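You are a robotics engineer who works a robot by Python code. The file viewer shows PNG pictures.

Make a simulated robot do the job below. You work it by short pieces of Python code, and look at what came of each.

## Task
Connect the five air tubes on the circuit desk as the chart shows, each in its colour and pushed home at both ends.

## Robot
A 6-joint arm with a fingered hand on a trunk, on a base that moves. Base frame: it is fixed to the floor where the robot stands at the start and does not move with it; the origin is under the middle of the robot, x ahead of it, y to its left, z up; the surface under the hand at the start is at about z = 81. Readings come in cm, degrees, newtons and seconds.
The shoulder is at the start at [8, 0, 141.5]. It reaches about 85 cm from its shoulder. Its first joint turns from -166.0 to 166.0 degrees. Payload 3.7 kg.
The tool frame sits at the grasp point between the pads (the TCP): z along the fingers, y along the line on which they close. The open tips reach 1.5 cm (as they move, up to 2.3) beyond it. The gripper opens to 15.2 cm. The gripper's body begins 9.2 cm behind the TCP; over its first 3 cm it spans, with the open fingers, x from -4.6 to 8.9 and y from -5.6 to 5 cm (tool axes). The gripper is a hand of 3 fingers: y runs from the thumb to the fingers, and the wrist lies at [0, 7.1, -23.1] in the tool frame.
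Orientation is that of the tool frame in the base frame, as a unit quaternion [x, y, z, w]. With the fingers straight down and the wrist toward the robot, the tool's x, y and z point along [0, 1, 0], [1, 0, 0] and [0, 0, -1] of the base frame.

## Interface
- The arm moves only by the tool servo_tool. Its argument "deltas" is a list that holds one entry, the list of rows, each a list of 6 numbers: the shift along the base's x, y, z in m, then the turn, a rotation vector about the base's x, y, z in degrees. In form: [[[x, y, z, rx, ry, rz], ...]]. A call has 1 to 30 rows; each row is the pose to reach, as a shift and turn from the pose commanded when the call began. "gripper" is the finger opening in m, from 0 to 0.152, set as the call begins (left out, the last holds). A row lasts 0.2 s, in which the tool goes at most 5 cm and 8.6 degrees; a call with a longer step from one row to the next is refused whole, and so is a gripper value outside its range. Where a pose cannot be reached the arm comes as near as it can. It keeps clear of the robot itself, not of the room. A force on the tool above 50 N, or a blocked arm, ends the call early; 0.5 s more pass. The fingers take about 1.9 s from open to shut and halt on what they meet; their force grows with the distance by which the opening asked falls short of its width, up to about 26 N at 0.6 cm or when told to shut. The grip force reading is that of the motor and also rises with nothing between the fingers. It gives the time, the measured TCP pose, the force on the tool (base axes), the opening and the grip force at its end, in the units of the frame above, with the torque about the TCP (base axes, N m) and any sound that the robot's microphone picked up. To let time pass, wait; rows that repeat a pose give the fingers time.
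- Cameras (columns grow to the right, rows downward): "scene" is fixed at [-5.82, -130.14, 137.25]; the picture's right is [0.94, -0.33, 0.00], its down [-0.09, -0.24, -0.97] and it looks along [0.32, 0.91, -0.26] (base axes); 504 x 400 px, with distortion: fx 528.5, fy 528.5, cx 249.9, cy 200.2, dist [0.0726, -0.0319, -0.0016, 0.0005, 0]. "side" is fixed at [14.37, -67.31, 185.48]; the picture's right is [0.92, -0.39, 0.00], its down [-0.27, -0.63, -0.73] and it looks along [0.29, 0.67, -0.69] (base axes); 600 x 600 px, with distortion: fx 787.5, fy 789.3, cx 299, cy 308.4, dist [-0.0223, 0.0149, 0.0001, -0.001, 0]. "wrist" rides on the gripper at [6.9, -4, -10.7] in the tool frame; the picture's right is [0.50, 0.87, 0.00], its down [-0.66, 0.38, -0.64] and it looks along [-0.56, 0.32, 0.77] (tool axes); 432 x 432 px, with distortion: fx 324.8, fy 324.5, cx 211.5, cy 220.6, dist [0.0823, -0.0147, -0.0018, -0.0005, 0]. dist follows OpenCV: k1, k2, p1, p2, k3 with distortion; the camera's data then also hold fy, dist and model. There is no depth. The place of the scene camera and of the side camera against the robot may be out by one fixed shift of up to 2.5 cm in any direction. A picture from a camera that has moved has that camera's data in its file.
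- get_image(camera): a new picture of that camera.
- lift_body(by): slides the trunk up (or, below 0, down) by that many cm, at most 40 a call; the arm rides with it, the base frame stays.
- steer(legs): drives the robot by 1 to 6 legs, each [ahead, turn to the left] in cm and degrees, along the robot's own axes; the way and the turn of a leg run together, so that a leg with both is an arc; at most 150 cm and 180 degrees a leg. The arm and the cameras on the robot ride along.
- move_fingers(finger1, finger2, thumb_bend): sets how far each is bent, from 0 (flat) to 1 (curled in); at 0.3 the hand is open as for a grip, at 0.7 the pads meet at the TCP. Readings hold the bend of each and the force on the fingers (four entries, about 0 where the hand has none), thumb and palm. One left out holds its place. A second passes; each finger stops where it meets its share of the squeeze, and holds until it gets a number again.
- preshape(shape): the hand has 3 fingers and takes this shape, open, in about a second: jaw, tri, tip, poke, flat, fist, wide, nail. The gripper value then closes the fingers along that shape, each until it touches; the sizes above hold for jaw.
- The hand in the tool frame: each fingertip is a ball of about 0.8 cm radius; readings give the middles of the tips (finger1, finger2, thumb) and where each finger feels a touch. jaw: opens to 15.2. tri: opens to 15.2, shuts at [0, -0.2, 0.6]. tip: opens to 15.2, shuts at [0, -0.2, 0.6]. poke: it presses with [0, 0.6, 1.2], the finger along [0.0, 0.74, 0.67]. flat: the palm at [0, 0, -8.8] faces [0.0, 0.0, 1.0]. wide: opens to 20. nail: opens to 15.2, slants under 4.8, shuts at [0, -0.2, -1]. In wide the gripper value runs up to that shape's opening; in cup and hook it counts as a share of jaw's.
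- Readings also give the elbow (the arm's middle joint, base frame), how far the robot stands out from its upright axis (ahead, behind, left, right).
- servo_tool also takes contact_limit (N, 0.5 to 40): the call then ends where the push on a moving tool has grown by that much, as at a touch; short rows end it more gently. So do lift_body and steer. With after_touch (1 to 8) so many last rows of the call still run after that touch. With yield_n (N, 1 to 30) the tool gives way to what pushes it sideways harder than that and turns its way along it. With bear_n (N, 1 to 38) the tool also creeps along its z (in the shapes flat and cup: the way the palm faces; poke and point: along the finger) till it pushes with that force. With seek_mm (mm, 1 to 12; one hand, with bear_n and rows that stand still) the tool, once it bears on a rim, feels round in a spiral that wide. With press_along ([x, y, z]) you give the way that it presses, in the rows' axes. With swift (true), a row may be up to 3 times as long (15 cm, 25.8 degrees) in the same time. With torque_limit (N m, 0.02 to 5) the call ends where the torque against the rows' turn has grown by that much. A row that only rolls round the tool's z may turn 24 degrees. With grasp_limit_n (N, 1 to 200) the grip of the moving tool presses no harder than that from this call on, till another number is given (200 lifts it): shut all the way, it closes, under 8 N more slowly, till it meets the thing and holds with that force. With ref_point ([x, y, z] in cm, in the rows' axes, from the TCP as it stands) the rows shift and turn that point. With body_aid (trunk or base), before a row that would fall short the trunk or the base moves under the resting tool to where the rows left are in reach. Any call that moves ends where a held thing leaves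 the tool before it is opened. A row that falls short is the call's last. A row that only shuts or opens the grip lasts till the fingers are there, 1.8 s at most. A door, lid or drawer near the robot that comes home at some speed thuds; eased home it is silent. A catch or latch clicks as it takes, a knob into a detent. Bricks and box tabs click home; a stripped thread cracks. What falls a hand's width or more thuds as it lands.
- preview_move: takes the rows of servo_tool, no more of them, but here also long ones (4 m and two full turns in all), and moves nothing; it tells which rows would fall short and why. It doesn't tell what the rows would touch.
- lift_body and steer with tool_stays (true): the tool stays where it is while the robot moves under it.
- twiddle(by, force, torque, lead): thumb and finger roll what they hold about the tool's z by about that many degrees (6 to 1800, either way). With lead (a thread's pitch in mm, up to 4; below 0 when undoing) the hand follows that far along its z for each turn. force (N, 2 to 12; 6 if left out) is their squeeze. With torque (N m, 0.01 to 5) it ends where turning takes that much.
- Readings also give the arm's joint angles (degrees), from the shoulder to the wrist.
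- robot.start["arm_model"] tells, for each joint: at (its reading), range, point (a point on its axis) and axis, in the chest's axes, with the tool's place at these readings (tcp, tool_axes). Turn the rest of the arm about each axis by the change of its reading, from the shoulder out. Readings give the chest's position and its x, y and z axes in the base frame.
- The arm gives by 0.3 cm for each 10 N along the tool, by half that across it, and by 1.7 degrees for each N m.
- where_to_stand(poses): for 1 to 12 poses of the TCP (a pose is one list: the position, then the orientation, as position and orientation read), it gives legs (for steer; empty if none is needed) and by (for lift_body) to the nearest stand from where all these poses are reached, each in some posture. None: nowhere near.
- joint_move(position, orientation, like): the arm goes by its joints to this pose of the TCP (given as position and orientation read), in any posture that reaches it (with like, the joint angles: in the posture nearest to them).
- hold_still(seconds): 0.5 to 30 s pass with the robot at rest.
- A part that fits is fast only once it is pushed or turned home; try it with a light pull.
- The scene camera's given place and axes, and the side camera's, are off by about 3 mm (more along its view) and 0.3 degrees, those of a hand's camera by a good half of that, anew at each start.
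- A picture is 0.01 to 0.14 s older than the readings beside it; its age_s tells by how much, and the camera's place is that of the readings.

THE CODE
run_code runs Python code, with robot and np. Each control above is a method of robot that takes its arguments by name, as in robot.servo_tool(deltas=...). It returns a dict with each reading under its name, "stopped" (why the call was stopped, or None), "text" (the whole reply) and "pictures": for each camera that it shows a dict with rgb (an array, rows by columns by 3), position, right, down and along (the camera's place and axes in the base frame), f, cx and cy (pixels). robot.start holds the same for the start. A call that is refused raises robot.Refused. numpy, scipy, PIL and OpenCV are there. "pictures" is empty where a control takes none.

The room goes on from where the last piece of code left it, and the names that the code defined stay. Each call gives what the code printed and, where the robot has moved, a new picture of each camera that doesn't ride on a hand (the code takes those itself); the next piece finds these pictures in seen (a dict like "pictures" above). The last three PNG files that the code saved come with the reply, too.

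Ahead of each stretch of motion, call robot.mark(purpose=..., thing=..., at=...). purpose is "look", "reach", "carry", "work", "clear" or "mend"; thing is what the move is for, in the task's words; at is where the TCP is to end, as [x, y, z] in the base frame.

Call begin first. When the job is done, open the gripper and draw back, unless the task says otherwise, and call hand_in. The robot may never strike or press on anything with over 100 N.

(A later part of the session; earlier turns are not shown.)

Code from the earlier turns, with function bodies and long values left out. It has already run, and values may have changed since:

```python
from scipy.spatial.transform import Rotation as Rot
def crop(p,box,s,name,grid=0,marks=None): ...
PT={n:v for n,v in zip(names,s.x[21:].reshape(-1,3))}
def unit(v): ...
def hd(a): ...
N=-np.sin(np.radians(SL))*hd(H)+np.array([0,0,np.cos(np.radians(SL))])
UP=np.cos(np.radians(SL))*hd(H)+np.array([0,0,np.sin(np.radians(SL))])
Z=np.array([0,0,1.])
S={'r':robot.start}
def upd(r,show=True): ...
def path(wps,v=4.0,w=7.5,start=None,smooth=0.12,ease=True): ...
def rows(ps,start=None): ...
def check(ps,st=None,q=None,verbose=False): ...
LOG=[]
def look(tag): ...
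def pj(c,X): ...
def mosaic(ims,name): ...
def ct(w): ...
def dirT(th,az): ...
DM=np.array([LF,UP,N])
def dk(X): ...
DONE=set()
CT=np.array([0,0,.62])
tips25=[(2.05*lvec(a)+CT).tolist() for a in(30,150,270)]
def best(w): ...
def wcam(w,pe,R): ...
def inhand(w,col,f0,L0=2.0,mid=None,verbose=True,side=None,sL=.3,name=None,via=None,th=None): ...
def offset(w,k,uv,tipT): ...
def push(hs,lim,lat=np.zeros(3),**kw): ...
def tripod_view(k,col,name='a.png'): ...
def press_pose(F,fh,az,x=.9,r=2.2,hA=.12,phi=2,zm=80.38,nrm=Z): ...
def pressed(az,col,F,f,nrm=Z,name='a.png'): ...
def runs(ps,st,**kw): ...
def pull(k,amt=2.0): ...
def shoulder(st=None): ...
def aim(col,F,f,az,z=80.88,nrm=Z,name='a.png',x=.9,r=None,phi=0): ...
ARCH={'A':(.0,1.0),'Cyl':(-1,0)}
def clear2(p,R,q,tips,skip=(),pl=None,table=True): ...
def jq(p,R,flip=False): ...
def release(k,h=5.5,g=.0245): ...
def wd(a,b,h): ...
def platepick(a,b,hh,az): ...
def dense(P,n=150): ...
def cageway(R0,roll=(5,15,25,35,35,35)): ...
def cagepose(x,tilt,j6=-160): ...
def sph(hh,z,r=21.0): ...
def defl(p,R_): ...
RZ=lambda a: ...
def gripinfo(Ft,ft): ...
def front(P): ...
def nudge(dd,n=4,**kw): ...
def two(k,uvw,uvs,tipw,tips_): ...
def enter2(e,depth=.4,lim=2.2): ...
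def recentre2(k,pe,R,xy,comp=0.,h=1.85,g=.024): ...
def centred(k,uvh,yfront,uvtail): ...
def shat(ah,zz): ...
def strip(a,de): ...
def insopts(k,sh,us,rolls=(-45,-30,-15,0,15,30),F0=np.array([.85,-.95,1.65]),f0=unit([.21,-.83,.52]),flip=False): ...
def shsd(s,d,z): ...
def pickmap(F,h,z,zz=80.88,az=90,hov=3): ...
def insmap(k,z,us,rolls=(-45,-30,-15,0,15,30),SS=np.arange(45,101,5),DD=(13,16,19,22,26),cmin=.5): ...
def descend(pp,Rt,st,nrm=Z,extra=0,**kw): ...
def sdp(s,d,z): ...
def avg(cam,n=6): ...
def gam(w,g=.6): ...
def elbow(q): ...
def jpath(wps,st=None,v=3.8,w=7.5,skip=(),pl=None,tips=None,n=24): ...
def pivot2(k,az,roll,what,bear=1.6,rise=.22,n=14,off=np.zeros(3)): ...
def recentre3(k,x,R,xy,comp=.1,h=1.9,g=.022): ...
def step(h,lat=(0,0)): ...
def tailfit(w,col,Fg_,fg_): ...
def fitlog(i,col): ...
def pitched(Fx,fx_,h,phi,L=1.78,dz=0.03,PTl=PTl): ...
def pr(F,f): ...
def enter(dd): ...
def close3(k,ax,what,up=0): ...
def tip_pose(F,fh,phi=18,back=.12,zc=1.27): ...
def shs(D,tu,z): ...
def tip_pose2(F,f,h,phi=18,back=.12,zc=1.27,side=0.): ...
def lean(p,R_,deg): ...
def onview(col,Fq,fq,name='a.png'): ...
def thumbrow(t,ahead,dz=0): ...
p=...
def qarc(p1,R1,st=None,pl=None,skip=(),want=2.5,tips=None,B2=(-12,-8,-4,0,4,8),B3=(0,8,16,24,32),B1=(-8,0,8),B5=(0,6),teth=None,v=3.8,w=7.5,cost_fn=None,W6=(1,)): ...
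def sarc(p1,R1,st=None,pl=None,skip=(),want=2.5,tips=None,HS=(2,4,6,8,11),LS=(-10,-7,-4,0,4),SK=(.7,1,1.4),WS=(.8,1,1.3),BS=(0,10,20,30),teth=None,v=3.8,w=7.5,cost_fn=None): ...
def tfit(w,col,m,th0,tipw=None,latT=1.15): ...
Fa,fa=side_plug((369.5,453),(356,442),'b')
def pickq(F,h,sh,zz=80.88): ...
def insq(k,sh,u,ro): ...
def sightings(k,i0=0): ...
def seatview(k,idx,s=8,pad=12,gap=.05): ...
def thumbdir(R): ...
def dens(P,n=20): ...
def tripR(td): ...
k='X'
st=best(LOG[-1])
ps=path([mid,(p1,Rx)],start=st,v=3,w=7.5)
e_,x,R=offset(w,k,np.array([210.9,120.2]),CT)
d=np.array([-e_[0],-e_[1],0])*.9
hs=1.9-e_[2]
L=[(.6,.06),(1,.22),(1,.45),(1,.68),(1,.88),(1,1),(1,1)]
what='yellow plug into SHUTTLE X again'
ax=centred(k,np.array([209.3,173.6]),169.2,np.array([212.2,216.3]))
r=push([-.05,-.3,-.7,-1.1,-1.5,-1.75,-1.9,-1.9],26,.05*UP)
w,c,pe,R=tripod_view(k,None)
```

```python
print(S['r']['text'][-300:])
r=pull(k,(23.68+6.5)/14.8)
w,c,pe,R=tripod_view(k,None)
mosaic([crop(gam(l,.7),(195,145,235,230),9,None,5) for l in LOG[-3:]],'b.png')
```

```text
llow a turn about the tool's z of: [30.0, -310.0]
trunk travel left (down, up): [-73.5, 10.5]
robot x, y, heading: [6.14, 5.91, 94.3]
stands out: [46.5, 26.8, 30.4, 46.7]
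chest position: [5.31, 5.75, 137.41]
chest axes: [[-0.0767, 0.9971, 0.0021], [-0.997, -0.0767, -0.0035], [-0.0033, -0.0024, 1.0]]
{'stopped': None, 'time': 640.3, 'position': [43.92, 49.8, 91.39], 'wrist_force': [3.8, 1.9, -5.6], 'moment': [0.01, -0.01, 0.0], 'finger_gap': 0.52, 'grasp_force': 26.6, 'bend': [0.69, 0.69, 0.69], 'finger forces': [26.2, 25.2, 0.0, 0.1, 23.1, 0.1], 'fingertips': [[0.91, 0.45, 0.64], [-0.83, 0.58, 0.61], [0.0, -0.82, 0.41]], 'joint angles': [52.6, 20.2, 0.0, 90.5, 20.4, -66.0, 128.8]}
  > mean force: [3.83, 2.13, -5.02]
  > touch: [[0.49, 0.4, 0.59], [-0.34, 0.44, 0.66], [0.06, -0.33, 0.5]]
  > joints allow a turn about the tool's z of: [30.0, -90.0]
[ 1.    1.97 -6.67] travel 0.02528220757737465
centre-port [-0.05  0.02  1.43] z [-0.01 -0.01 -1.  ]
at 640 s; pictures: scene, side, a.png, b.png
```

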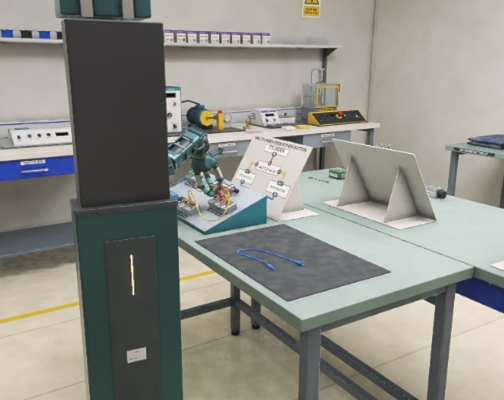

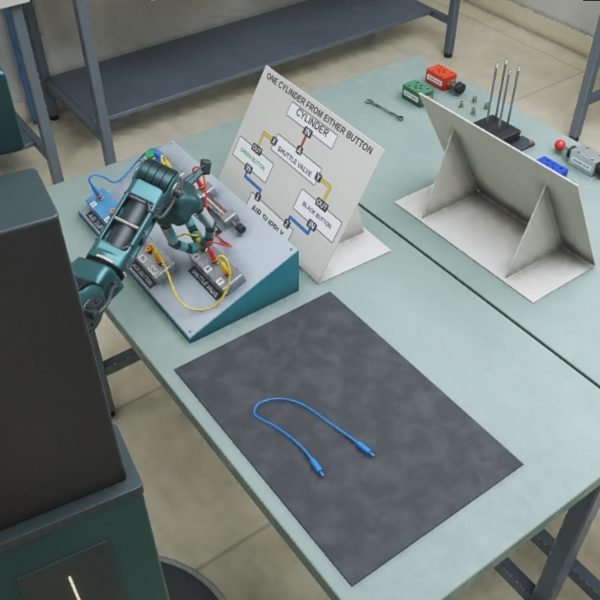

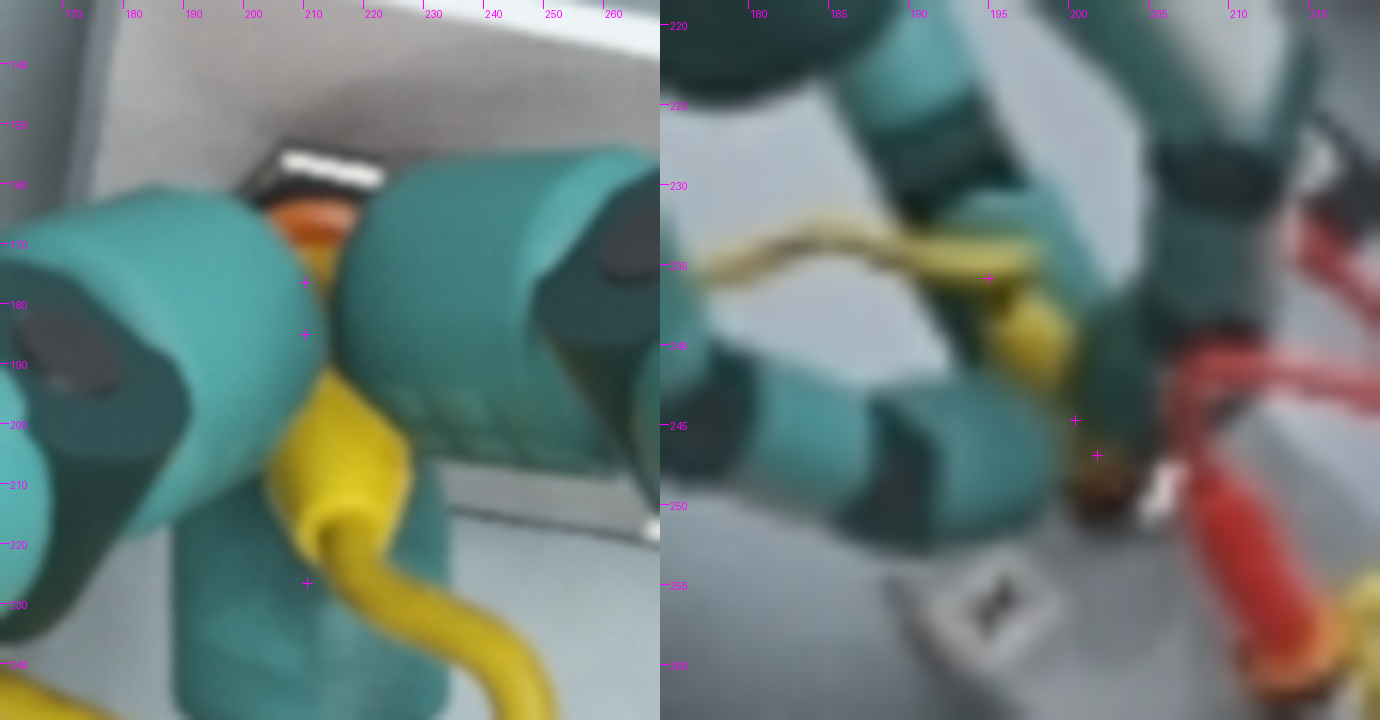

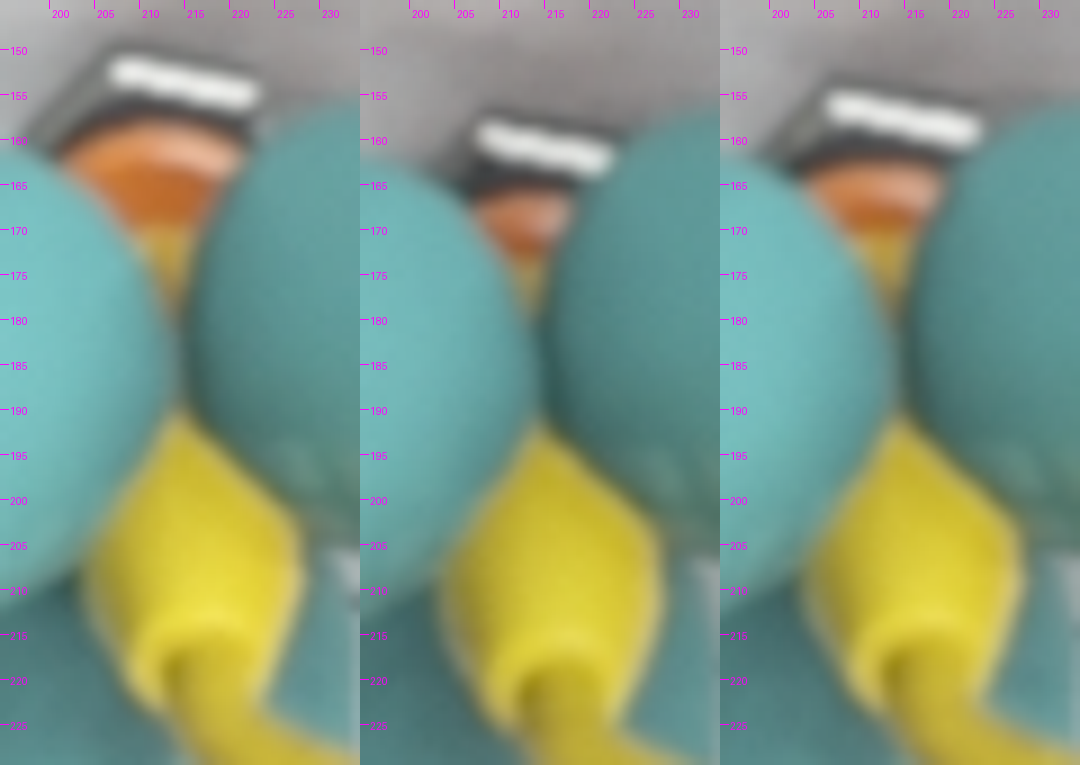

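```python
r=release(k,5.9);DONE.add('X');ARCH['X']=(.6,-.4)
w=look('X done');pe,R=best(w);c=wcam(w,pe,R);print((pe+R@CT-PT[k])@DM.T)
crop(c,(150,80,420,240),5,'a.png',10)
pp,Rt=press_pose(Fa,fa,90,r=2.07,x=.93,phi=-1);print(jq(pe,R).round(),jq(pp+2.4*Z,Rt).round(),np.degrees(Rot.from_matrix(Rt@R.T).as_rotvec()))
```

```text
{'stopped': None, 'time': 642.1, 'position': [41.8, 49.49, 97.04], 'wrist_force': [0.0, -0.4, 0.1], 'moment': [-0.01, -0.01, 0.03], 'finger_gap': 2.42, 'grasp_force': 0.1, 'bend': [0.63, 0.63, 0.63], 'finger forces': [0.1, 0.1, 0.0, 0.1, 0.0, 0.0], 'fingertips': [[1.78, 1.06, 0.57], [-1.83, 1.11, 0.69], [0.03, -2.04, 0.59]], 'joint angles': [51.3, 20.3, 0.0, 102.6, 18.2, -76.9, 134.1]}
  > joints allow a turn about the tool's z of: [30.0, -60.0]
[ 0.05 -0.02  7.44]
[ 51.  20. 103.  18. -77. 134.] [ 104.   34.   56.  -34.  -70. -116.] [  24.37   13.42 -150.71]
at 642 s; pictures: scene, side, a.png
```

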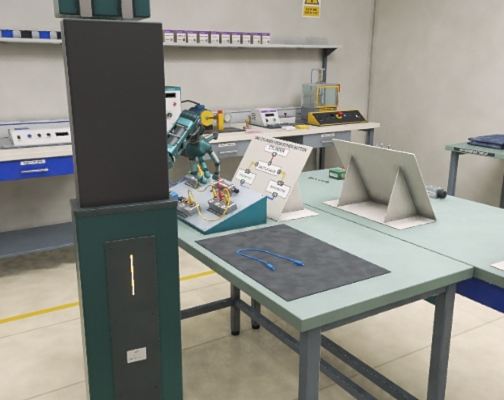

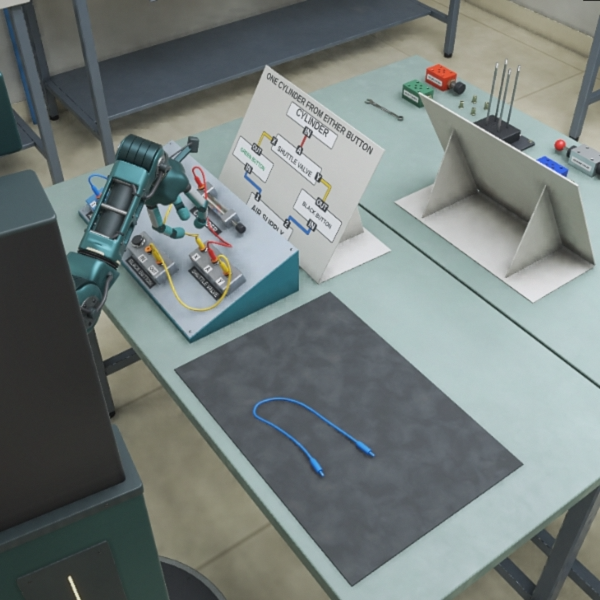

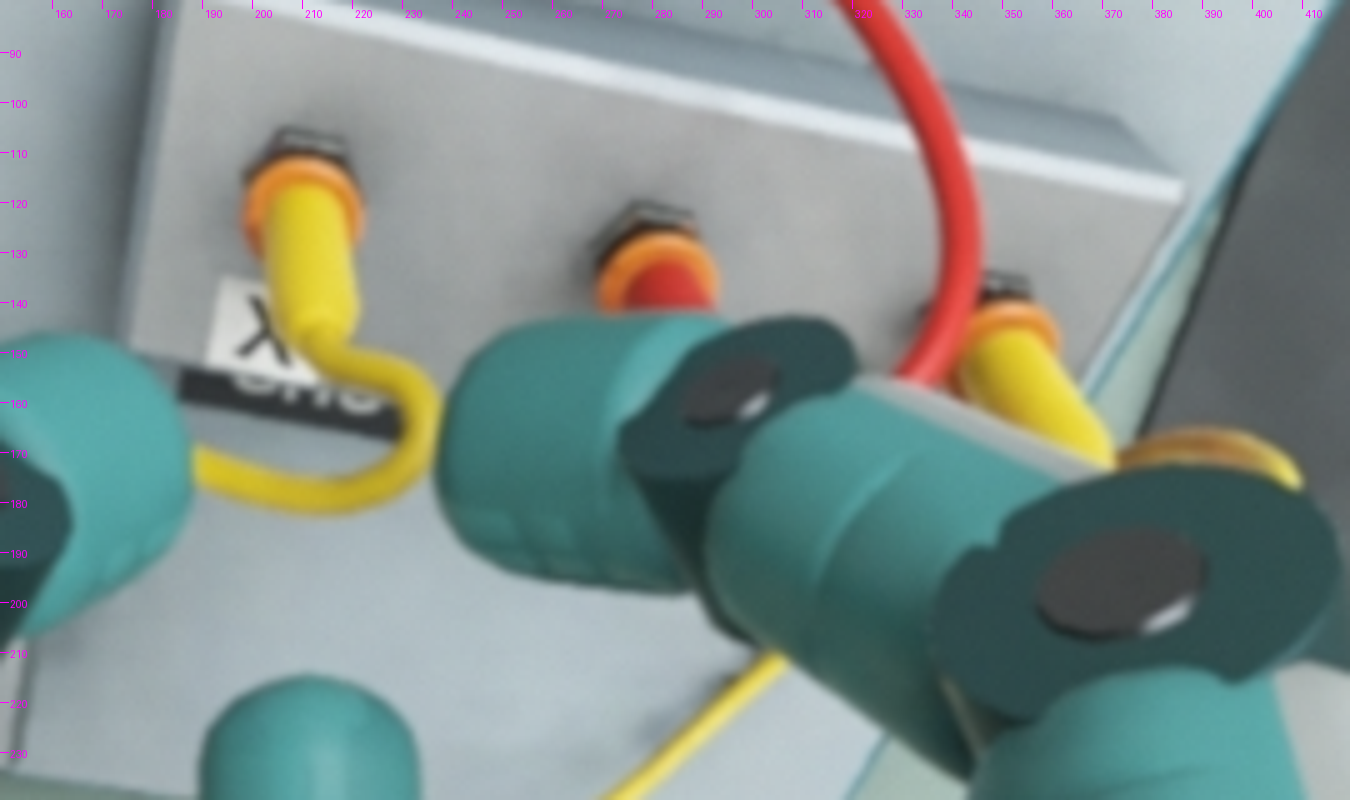

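```python
def tiltyaw(R):
    z=R[:,2];v=np.cross(-Z,z);s=np.linalg.norm(v);tv=v/s*np.arctan2(s,-z[2]) if s>1e-9 else np.zeros(3)
    y=Rot.from_rotvec(-tv).as_matrix()@R[:,1];return tv,np.degrees(np.arctan2(y[1],y[0]))
def fromty(tv,yaw):
    y=hd(yaw);return Rot.from_rotvec(tv).as_matrix()@np.array([np.cross(y,-Z),y,-Z]).T
def yarc(p1,R1,sgn,st=None,pl=None,skip=(),want=2.5,tips=None,HS=(2,4,6,8,11),LS=(-7,-4,0,4),SK=(.7,1,1.4),WS=(.8,1,1.3),BS=(0,10,20,30),teth=None,v=3.8,w=7.8,cost_fn=None):
    "bowed line, hand yawing in the sense sgn, leaning outward on the way"
    st=st or best(LOG[-1]);tips=tips or S['r']['fingertips'];T=np.linspace(0,1,17)[1:];sh=shoulder()
    t0,y0=tiltyaw(st[1]);t1,y1=tiltyaw(R1);dy=((y1-y0)*sgn%360)*sgn
    c0=clear2(*st,jq(*st),tips,skip,pl)[0];c1=clear2(p1,R1,jq(p1,R1),tips,skip,pl)[0];res=[];lim=min(-112,jq(*st)[4]-.5,jq(p1,R1)[4]-.5)
    for hh in HS:
     for ll in LS:
      for sk in SK:
       P_=[st[0]+(p1-st[0])*t+Z*hh*np.sin(np.pi*t**sk)+hd(13)*ll*np.sin(np.pi*t) for t in T]
       for ws in WS:
        for bs in BS:
         W=[(p,fromty(t0+(t1-t0)*t+unit(np.cross(p-sh,Z))*np.radians(bs)*np.sin(np.pi*t),y0+dy*t**ws)) for t,p in zip(T,P_)]
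         Qs=np.array([jq(*x) for x in W])
         if np.isnan(Qs).any() or Qs[:,4].min()<lim or Qs[:,2].min()<17 or Qs[:,2].max()>142 or np.abs(Qs[:,5]).max()>168 or np.abs(np.diff(Qs,axis=0)).max()>45: continue
         P=np.vstack([st[0],P_]);ln=np.linalg.norm(np.diff(P,axis=0),axis=1).sum()
         cl=[clear2(p,R,q,tips,skip,pl) for (p,R),q in zip(W,Qs)]
         need=np.minimum(want,np.minimum(c0+.3*np.linalg.norm(P[1:]-P[0],axis=1),c1+.3*np.linalg.norm(P[1:]-P[-1],axis=1)))
         pen=np.maximum(need-np.array([c[0] for c in cl]),0).max()*40+2*abs(np.log(ws))+.05*bs
         if teth is not None: pen+=max(0,np.linalg.norm(P-teth[0],axis=1).max()-teth[1])*20
         if cost_fn: pen+=cost_fn(P)
         res.append((ln+pen,ln,hh,ll,sk,ws,bs,W,cl,Qs));break
    print(len(res),'candidates; yaw',round(dy))
    cost,ln,hh,ll,sk,ws,bs,W,cl,Qs=min(res,key=lambda x:x[0]);print('bow',hh,ll,sk,ws,bs,'len %.0f cost %.0f'%(ln,cost),'j5',Qs[:,4].round().tolist());W[-1]=(p1,R1)
    print([(round(float(c),1),n) for c,n in cl]);ps=path(W,v=v,w=w,start=st);check(ps);print(np.array([dk(p+R@CT)[0] for p,R in ps[::2]]).round().astype(int).tolist())
    return ps,st
ps,st=yarc(pp+2.4*Z,Rt,+1,tips=tips25,HS=(3,5,8),LS=(-4,0),SK=(.7,1),WS=(1,1.3))
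print(robot.preview_move(deltas=[rows(ps[:30],st)])['text'][:200])
```

```text
0 candidates; yaw 207
Traceback (most recent call last):
  File "code502", line 31, in <module>
    ps,st=yarc(pp+2.4*Z,Rt,+1,tips=tips25,HS=(3,5,8),LS=(-4,0),SK=(.7,1),WS=(1,1.3))
          ~~~~^^^^^^^^^^^^^^^^^^^^^^^^^^^^^^^^^^^^^^^^^^^^^^^^^^^^^^^^^^^^^^^^^^^^^^
  File "code502", line 28, in yarc
    cost,ln,hh,ll,sk,ws,bs,W,cl,Qs=min(res,key=lambda x:x[0]);print('bow',hh,ll,sk,ws,bs,'len %.0f cost %.0f'%(ln,cost),'j5',Qs[:,4].round().tolist());W[-1]=(p1,R1)
                                   ~~~^^^^^^^^^^^^^^^^^^^^^^^
ValueError: min() iterable argument is empty
at 642 s; pictures: none, as the robot has not moved
```

```python
st=best(LOG[-1]);p1=pp+2.4*Z;t0,y0=tiltyaw(st[1]);t1,y1=tiltyaw(Rt);dy=(y1-y0)%360;sh=shoulder()
for ll,bs in ((0,0),(0,20),(0,35),(-7,20),(-12,30)):
    print(ll,bs,[jq(p:=st[0]+(p1-st[0])*t+Z*5*np.sin(np.pi*t)+hd(13)*ll*np.sin(np.pi*t),fromty(t0+(t1-t0)*t+unit(np.cross(p-sh,Z))*np.radians(bs)*np.sin(np.pi*t),y0+dy*t))[[2,4]].round().tolist() for t in np.linspace(0,1,11)])
```

```text
0 0 [[103.0, -77.0], [103.0, -95.0], [99.0, -112.0], [93.0, -129.0], [87.0, -141.0], [81.0, -146.0], [76.0, -140.0], [72.0, -127.0], [69.0, -110.0], [64.0, -91.0], [56.0, -70.0]]
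0 20 [[103.0, -77.0], [107.0, -90.0], [109.0, -105.0], [108.0, -119.0], [107.0, -130.0], [104.0, -135.0], [99.0, -132.0], [92.0, -121.0], [83.0, -106.0], [72.0, -89.0], [56.0, -70.0]]
0 35 [[103.0, -77.0], [110.0, -85.0], [113.0, -97.0], [115.0, -109.0], [116.0, -117.0], [115.0, -121.0], [110.0, -119.0], [102.0, -112.0], [91.0, -101.0], [77.0, -87.0], [56.0, -70.0]]
-7 20 [[103.0, -77.0], [112.0, -91.0], [117.0, -106.0], [121.0, -122.0], [122.0, -135.0], [120.0, -141.0], [115.0, -137.0], [106.0, -125.0], [94.0, -109.0], [79.0, -91.0], [56.0, -70.0]]
-12 30 [[103.0, -77.0], [116.0, -88.0], [126.0, -101.0], [132.0, -115.0], [136.0, -127.0], [135.0, -132.0], [130.0, -129.0], [120.0, -120.0], [105.0, -106.0], [86.0, -90.0], [56.0, -70.0]]
at 642 s; pictures: none, as the robot has not moved
```

```python
ps,st=yarc(pp+2.4*Z,Rt,+1,tips=tips25,HS=(3,5,8),LS=(0,4),SK=(.7,1),WS=(.85,1,1.2),BS=(36,42,48,55))
print(robot.preview_move(deltas=[rows(ps[:30],st)])['text'][:200]);print([int(np.degrees(np.arccos(-R_[2,2]))) for p,R_ in ps])
```

```text
36 candidates; yaw 207
bow 8 0 0.7 1 48 len 57 cost 59 j5 [-84.0, -89.0, -95.0, -100.0, -104.0, -107.0, -108.0, -109.0, -108.0, -107.0, -104.0, -100.0, -95.0, -88.0, -80.0, -70.0]
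[(2.6, 'archA'), (3.4, 'archY'), (3.6, 'archY'), (4.1, 'archY'), (4.2, 'archY'), (6.3, 'archY'), (9.3, 'archY'), (11.2, 'archY'), (12.6, 'archY'), (12.2, 'table'), (10.9, 'table'), (9.5, 'table'), (7.6, 'table'), (5.8, 'table'), (4.1, 'table'), (2.6, 'table')]
rows 34 worst 0.0 maxstep 9.0 min [  51.    4.   56.  -41. -109. -116.] max [104.  34. 125.  40. -71. 134.] end [ 104.   34.   56.  -34.  -71. -116.]
[[8, 0, 8], [6, 1, 10], [2, 2, 11], [-1, 2, 11], [-4, 2, 11], [-8, 2, 11], [-11, 2, 10], [-14, 2, 9], [-18, 2, 8], [-21, 1, 6], [-24, 1, 5], [-28, 0, 3], [-31, 0, 2], [-34, -1, 0], [-37, -1, -2], [-40, -2, -3], [-42, -3, -5]]
would fall short: row 29, 30 (row 29: joint 5 at its end (1 is at the shoulder); short by 1.4 cm and 304.0 degrees; another posture of the arm reaches the last pose; with body_aid the robot looks for 
[21, 24, 28, 31, 35, 39, 43, 46, 49, 51, 53, 55, 56, 57, 57, 57, 56, 55, 54, 52, 49, 46, 43, 39, 36, 32, 27, 23, 18, 14, 9, 4, 1, 1]
at 642 s; pictures: scene, side
```

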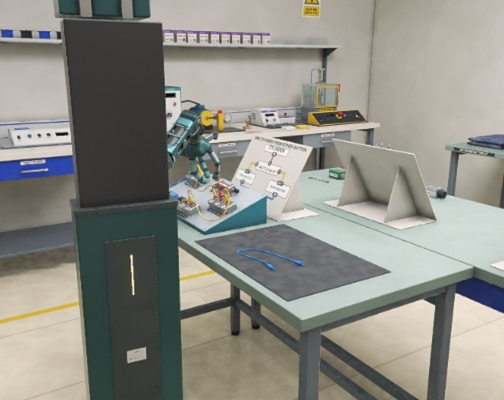

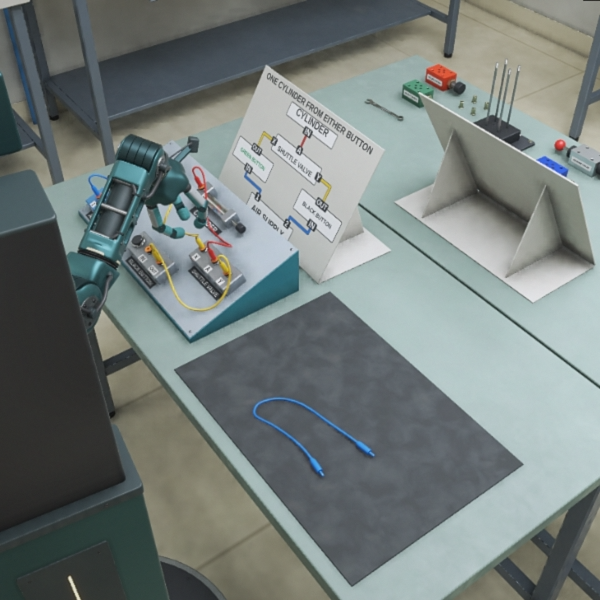

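```python
robot.mark(purpose='reach',thing='last blue tube, first plug',at=pp.tolist())
r=runs(ps,st,gripper=.0245,grasp_limit_n=22)
F,f,pp,Rt,st=aim('b',Fa,fa,90,z=80.88,phi=-1,x=.93,r=2.07)
print(S['r']['fingertips'])
```

```text
{'stopped': None, 'time': 649.9, 'position': [55.43, -0.41, 84.56], 'wrist_force': [-0.8, -0.2, -0.7], 'moment': [0.03, 0.04, 0.05], 'finger_gap': 2.42, 'grasp_force': 0.1, 'bend': [0.63, 0.63, 0.63], 'finger forces': [0.1, 0.0, 0.0, 0.0, 0.0, 0.0], 'fingertips': [[1.78, 1.06, 0.57], [-1.83, 1.11, 0.69], [0.03, -2.04, 0.59]], 'joint angles': [104.2, 34.5, 0.0, 55.4, -34.4, -70.1, -116.1]}
  > joints allow a turn about the tool's z of: [30.0, -40.0]
F [55.88 -1.36 80.88] f [ 34.89 -93.72  -0.12] head -69.6 rms 0.61 {}
shift [ 0.08  0.06 -2.46] turn [-0.08  0.09 -2.14]
[[1.78, 1.06, 0.57], [-1.83, 1.11, 0.69], [0.03, -2.04, 0.59]]
at 650 s; pictures: scene, side, a.png
```

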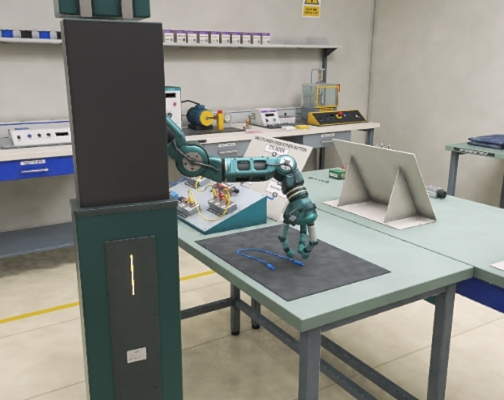

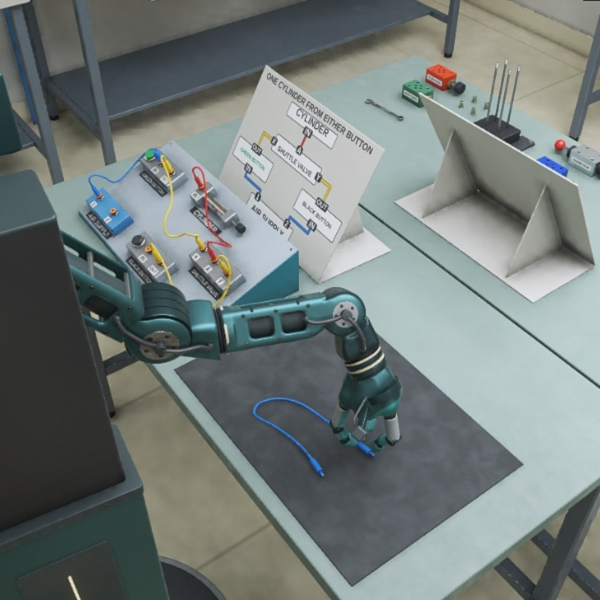

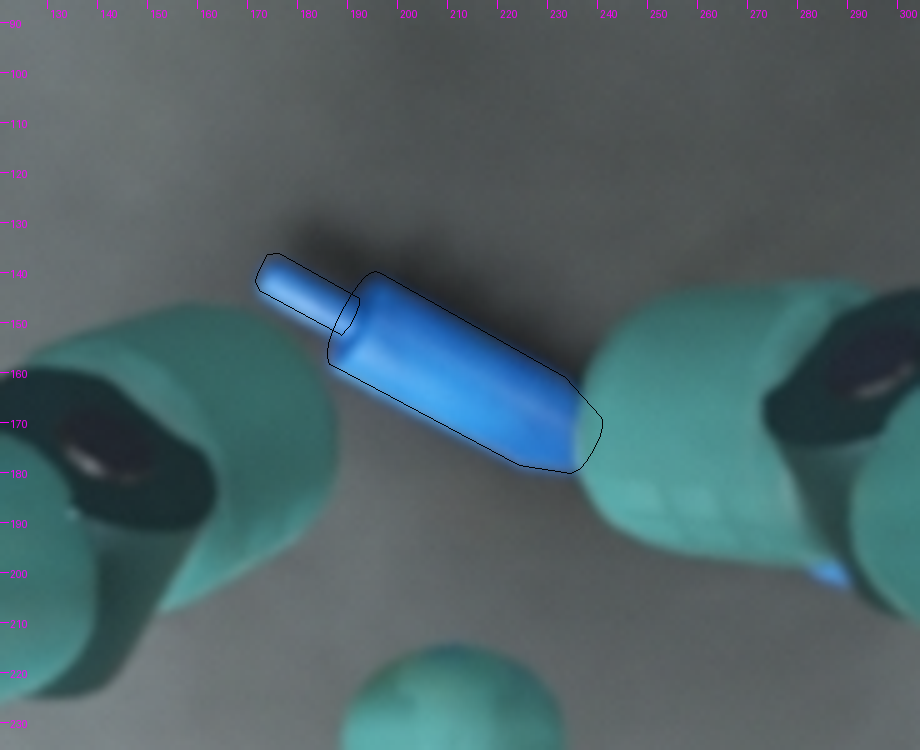

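```python
def desc2(pp,Rt,st,lim=2.4,hs=(1.7,1.0,.6,.3,.1,-.08,-.25,-.4)):
    ps=[(pp+h*Z,Rt) for h in hs];return upd(robot.servo_tool(deltas=[rows(ps,st)],contact_limit=lim))
print(pp);r=desc2(pp,Rt,st)
pressed(90,'b',F,f)
```

```text
[55.48 -0.3  82.17]
{'stopped': "stopped in row 8: the force on the tool changed by as much as was asked; the commanded pose now lies on the row's line, as far along as the tool got", 'time': 652.3, 'position': [55.43, -0.51, 81.98], 'wrist_force': [-0.3, 0.7, 2.9], 'moment': [-0.05, 0.0, -0.02], 'finger_gap': 2.36, 'grasp_force': 0.2, 'bend': [0.63, 0.63, 0.64], 'finger forces': [0.0, 0.0, 0.0, 0.0, 2.3, 0.0], 'fingertips': [[1.78, 1.06, 0.57], [-1.83, 1.11, 0.69], [0.03, -2.04, 0.59]], 'joint angles': [103.9, 36.8, 0.0, 45.4, -37.4, -65.3, -109.1]}
  > touch: [-, -, [0.0, -1.88, 1.23]]
  > joints allow a turn about the tool's z of: [20.0, -40.0]
  > stopped in row 8: the force on the tool changed by as much as was asked; the commanded pose now lies on the row's line, as far along as the tool got
moved 0.11 -0.22 yaw 1.0
  ahead -2.22 left -1.72 h 1.03
  ahead -2.27 left 1.89 h 0.90
  ahead 0.88 left 0.03 h 0.96
at 653 s; pictures: scene, side, a.png
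```

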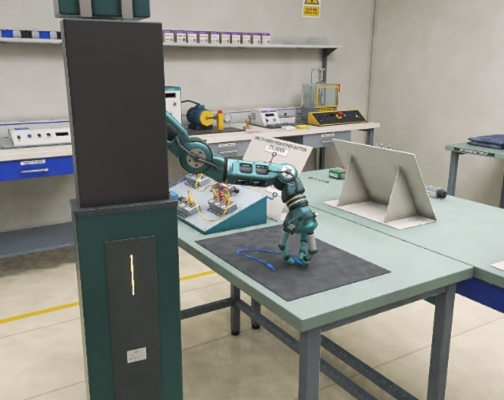

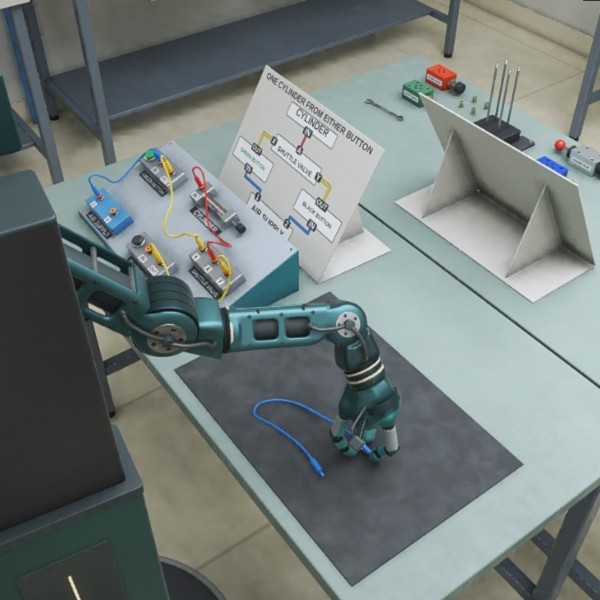

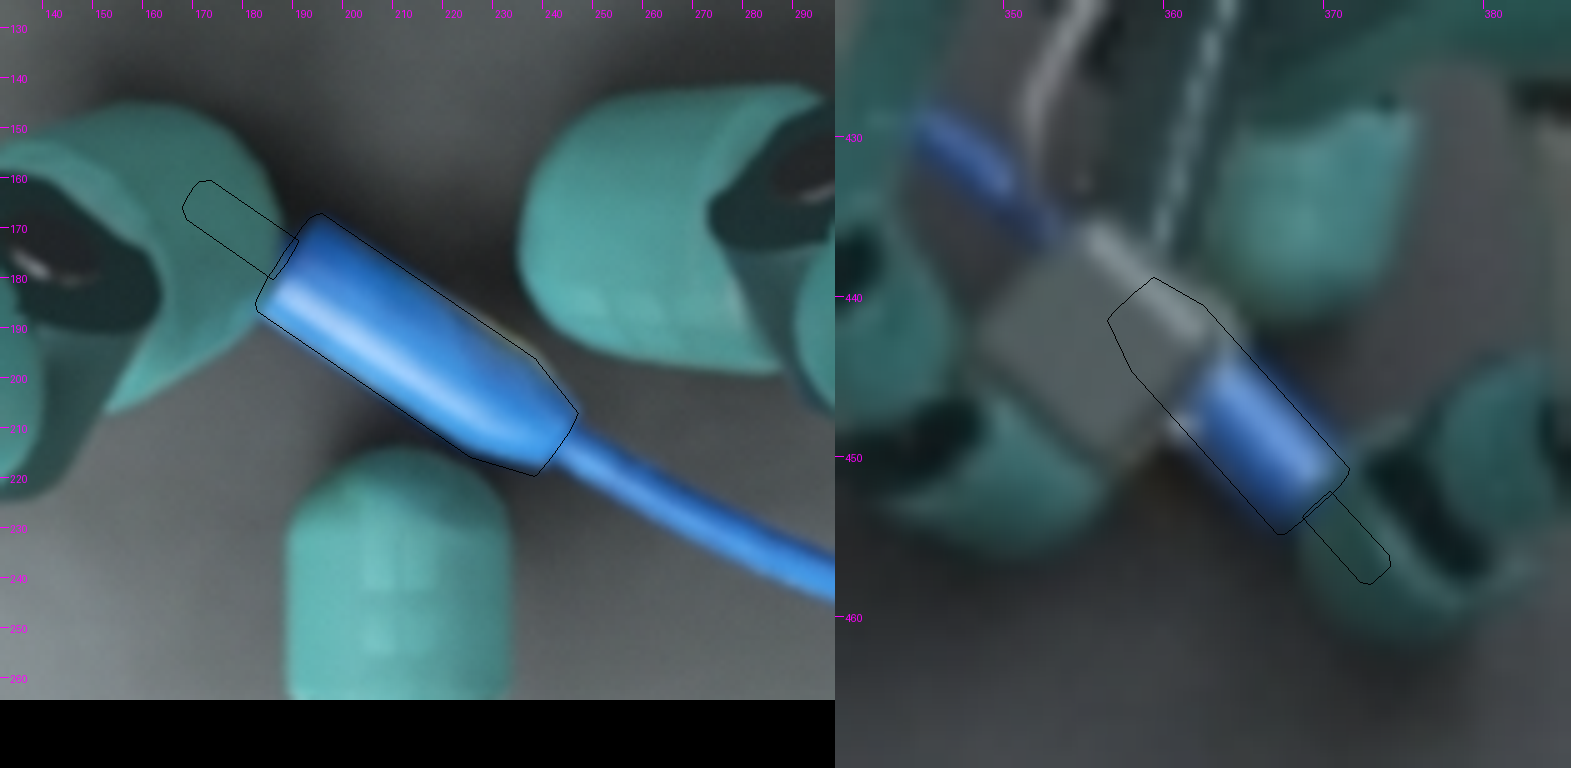

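```python
r=upd(robot.move_fingers(finger1=.686,finger2=.710))
w=look('pinched');fitlog(len(LOG)-1,'b');crop(gam(w,.7),(140,120,300,260),5,'a.png',10)
```

```text
{'stopped': None, 'time': 653.8, 'position': [55.39, -0.29, 82.08], 'wrist_force': [-0.1, 1.0, 2.8], 'moment': [-0.03, 0.0, 0.0], 'finger_gap': 1.56, 'grasp_force': 10.1, 'bend': [0.66, 0.69, 0.64], 'finger forces': [8.5, 9.4, 0.0, 0.0, 2.3, 0.0], 'fingertips': [[1.24, 0.73, 0.77], [-0.97, 0.52, 0.64], [-0.05, -2.07, 0.71]], 'joint angles': [103.9, 36.7, 0.0, 45.4, -37.3, -65.4, -109.1]}
  > mean force: [0.02, 0.0, 3.02]
  > touch: [[0.58, 0.75, 0.69], [-0.37, 0.47, 0.6], [-0.03, -1.85, 1.27]]
313 pinched xmid 0.11 F [ 0.18 -1.29  0.92] th 82 az -86 L 1.92 thumb [-0.05 -2.07  0.71] ahead 0.73 lat 0.42 side -0.67
313 pinched xmid 0.11 F [ 0.18 -1.29  0.92] th 82 az -86 L 1.92 thumb [-0.05 -2.07  0.71] ahead 0.73 lat 0.42 side -0.67
at 654 s; pictures: scene, side, a.png
```

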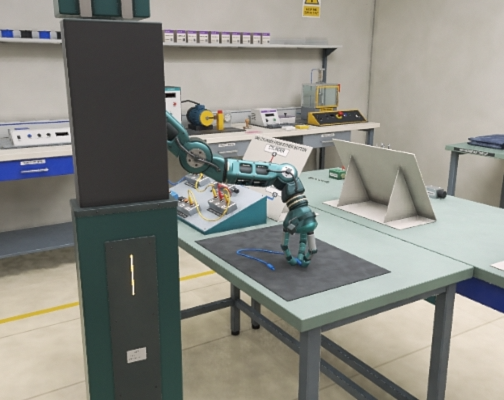

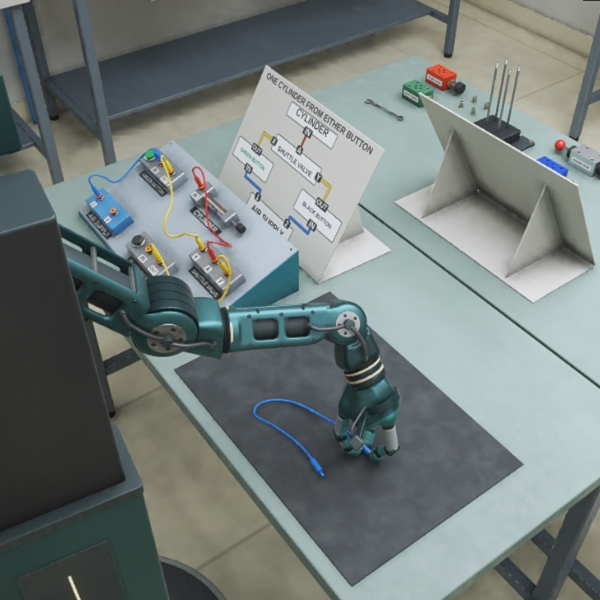

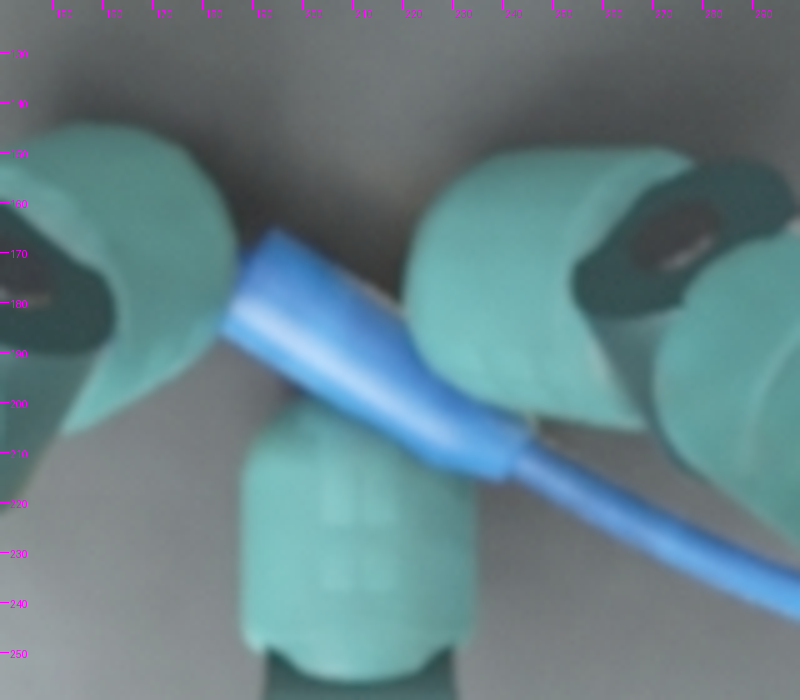

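```python
k='Bin'
robot.mark(purpose='carry',thing='last blue tube, first plug, to BLACK BUTTON IN',at=(PT[k]+2.5*N).tolist())
r=upd(robot.servo_tool(deltas=[[[0,0,h*1.75/100,0,0,0] for h in(.16,.48,.8,1)]]))
w=look('lifted');fitlog(len(LOG)-1,'b');crop(gam(w,.7),(140,120,300,260),5,'a.png',10)
```

```text
{'stopped': None, 'time': 655.0, 'position': [55.36, -0.28, 83.58], 'wrist_force': [0.7, -0.2, -0.8], 'moment': [-0.02, -0.02, -0.03], 'finger_gap': 1.87, 'grasp_force': 8.4, 'bend': [0.65, 0.72, 0.64], 'finger forces': [8.6, 8.8, 0.0, 0.1, 0.1, 0.0], 'fingertips': [[1.48, 0.86, 0.76], [-0.5, 0.23, 0.46], [-0.05, -2.07, 0.71]], 'joint angles': [103.8, 35.4, 0.0, 51.5, -36.1, -69.2, -112.2]}
  > touch: [[0.99, 0.74, 0.57], [0.11, 0.37, 0.42], -]
  > joints allow a turn about the tool's z of: [30.0, -40.0]
314 lifted xmid 0.46 F [ 1.13 -1.26  0.74] th 78 az -72 L 1.91 thumb [-0.05 -2.07  0.71] ahead 0.39 lat 1.38 side -1.00
314 lifted xmid 0.46 F [ 0.98 -1.21  1.05] th 70 az -75 L 1.87 thumb [-0.05 -2.07  0.71] ahead 0.42 lat 1.32 side -0.94
at 655 s; pictures: scene, side, a.png
```

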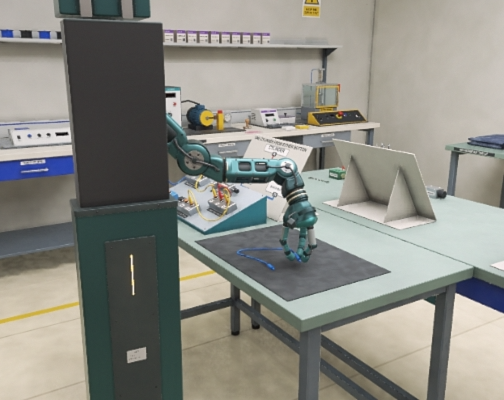

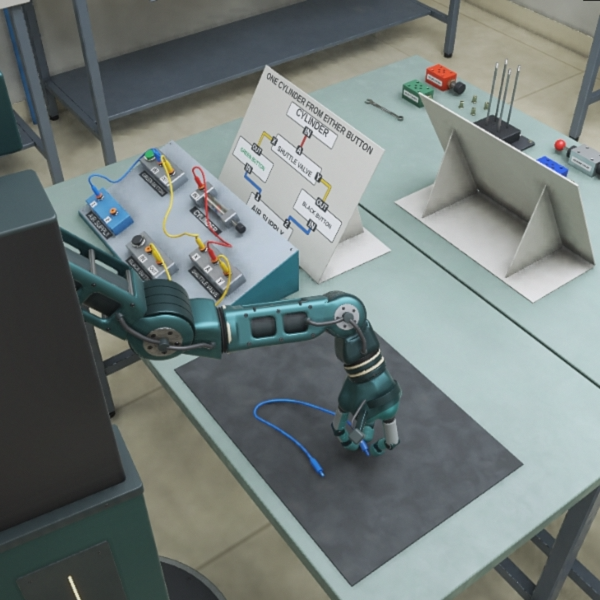

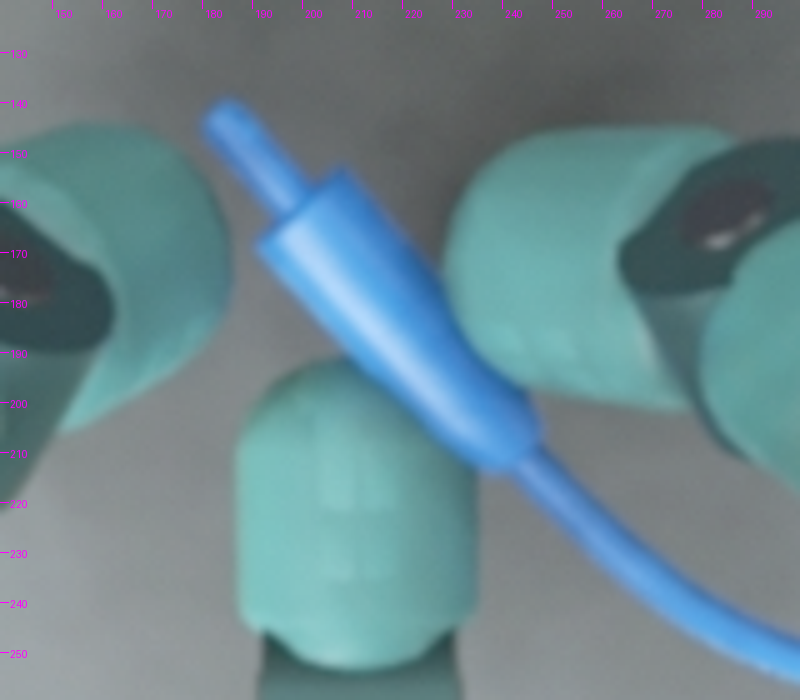

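```python
m=np.array([.50,.55,.55]);sd_=avg('side',12);pe,R=best(w)
Ft,ft=inhand(w,'b',dirT(72,-73),1.9,m,side=sd_,name='a.png');gripinfo(Ft,ft)
for i in (252,253,154,156,106,170): fitlog(i,'y' if i in(252,253,154,156,106) else 'b')
```

```text
F [ 1.14 -1.26  0.73] tip [ 1.41 -2.05  0.87] theta 80.3 az -71.1 L 1.92 off [-0.02  0.02  0.14]
ahead of sleeve front -1.86 lateral 1.07
ahead of sleeve front -1.95 lateral 1.07
ahead of sleeve front 0.38 lateral 1.39
252 lifted xmid 0.44 F [ 0.8  -1.18  1.22] th 70 az -79 L 1.93 thumb [-0.01 -1.96  0.67] ahead 0.39 lat 1.19 side -0.83
252 lifted xmid 0.44 F [ 0.8  -1.18  1.22] th 70 az -79 L 1.93 thumb [-0.01 -1.96  0.67] ahead 0.39 lat 1.19 side -0.83
253 swung xmid 0.19 F [ 0.6  -1.39  1.81] th 58 az -82 L 2.28 thumb [ 0.04 -1.18  0.56] ahead -0.91 lat 1.05 side -0.49
253 swung xmid 0.19 F [ 0.6  -1.39  1.82] th 58 az -82 L 2.28 thumb [ 0.04 -1.18  0.56] ahead -0.91 lat 1.05 side -0.49
154 lifted xmid 0.32 F [ 0.63 -1.24  1.19] th 69 az -80 L 1.97 thumb [ 0.03 -2.1   0.54] ahead 0.46 lat 1.14 side -0.64
154 lifted xmid 0.32 F [ 0.63 -1.24  1.19] th 69 az -80 L 1.97 thumb [ 0.03 -2.1   0.54] ahead 0.46 lat 1.14 side -0.64
156 swung xmid 0.36 F [ 0.84 -0.98  1.63] th 60 az -75 L 1.85 thumb [ 0.06 -1.    0.71] ahead -0.63 lat 1.03 side -0.73
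156 swung xmid 0.36 F [ 0.84 -0.98  1.63] th 60 az -75 L 1.85 thumb [ 0.06 -1.    0.71] ahead -0.63 lat 1.03 side -0.73
106 lifted xmid 0.42 F [0.59 0.59 2.1 ] th 25 az 97 L 1.16 thumb [ 0.   -1.33  0.76] ahead -1.99 lat 1.37 side -0.66
106 lifted xmid 0.42 F [ 2.9  -1.48 -3.38] th 145 az -36 L 5.27 thumb [ 0.   -1.33  0.76] ahead -4.78 lat 1.66 side -0.59
170 lifted xmid 0.62 F [ 1.71 -1.56  0.1 ] th 89 az -66 L 2.37 thumb [ 0.   -2.09  0.61] ahead -0.21 lat 1.85 side -0.92
170 lifted xmid 0.62 F [ 1.71 -1.55  0.1 ] th 89 az -66 L 2.37 thumb [ 0.   -2.09  0.61] ahead -0.21 lat 1.85 side -0.92
at 655 s; pictures: a.png
```

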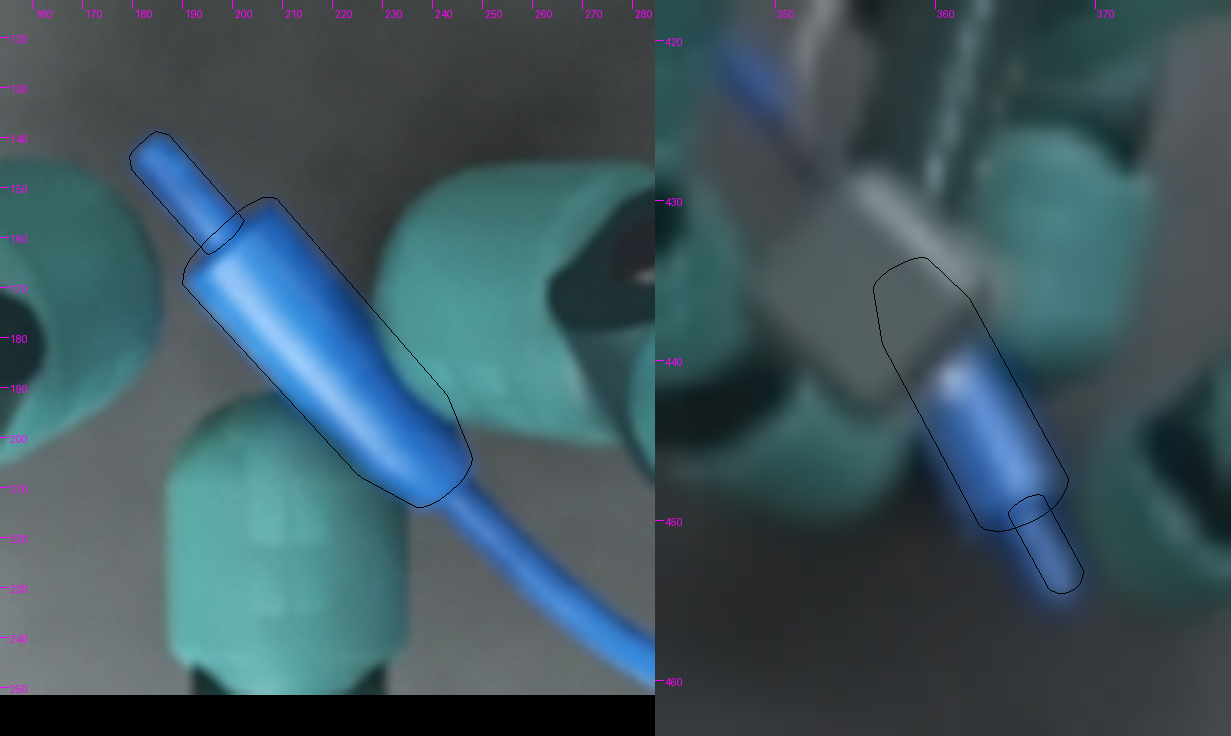

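```python
sc_=avg('scene',30);c_=ct(w);tp=np.array([pe+R@t for t in np.array(S['r']['fingertips'])])
# tip candidates along the wrist camera's ray
tip0=Ft+.96*ft;ray=unit(tip0-np.array(c_['position']));M=[]
for s_ in (0,.4,.8):
    t_=tip0+s_*ray;f_=unit(t_-m);print(s_,t_,'th %.0f az %.0f len %.2f'%(np.degrees(np.arccos(f_[2])),np.degrees(np.arctan2(f_[1],f_[0])),np.linalg.norm(t_-m)),pj(sc_,pe+R@t_));M.append(pe+R@t_)
print(pj(sc_,tp));a=sc_['rgb'].astype(float);q=dict(sc_);q['rgb']=np.dstack([np.clip((a[...,2]-a[...,1])*4+40,0,255)]*3).astype(np.uint8)
mosaic([crop(gam(sc_,.8),(286,243,312,267),30,None,1,marks=pj(sc_,np.vstack([M,tp]))),crop(q,(286,243,312,267),30,None,1,marks=pj(sc_,np.vstack([M,tp])))],'a.png')
```

```text
0 [ 1.44 -2.15  0.89] th 83 az -71 len 2.88 [[299.92 260.37]]
0.4 [ 1.27 -2.1   1.25] th 76 az -74 len 2.84 [[300.15 261.34]]
0.8 [ 1.1  -2.04  1.61] th 68 az -77 len 2.86 [[300.38 262.31]]
[[292.42 256.82]
 [298.9  254.96]
 [303.44 258.49]]
at 655 s; pictures: a.png
```

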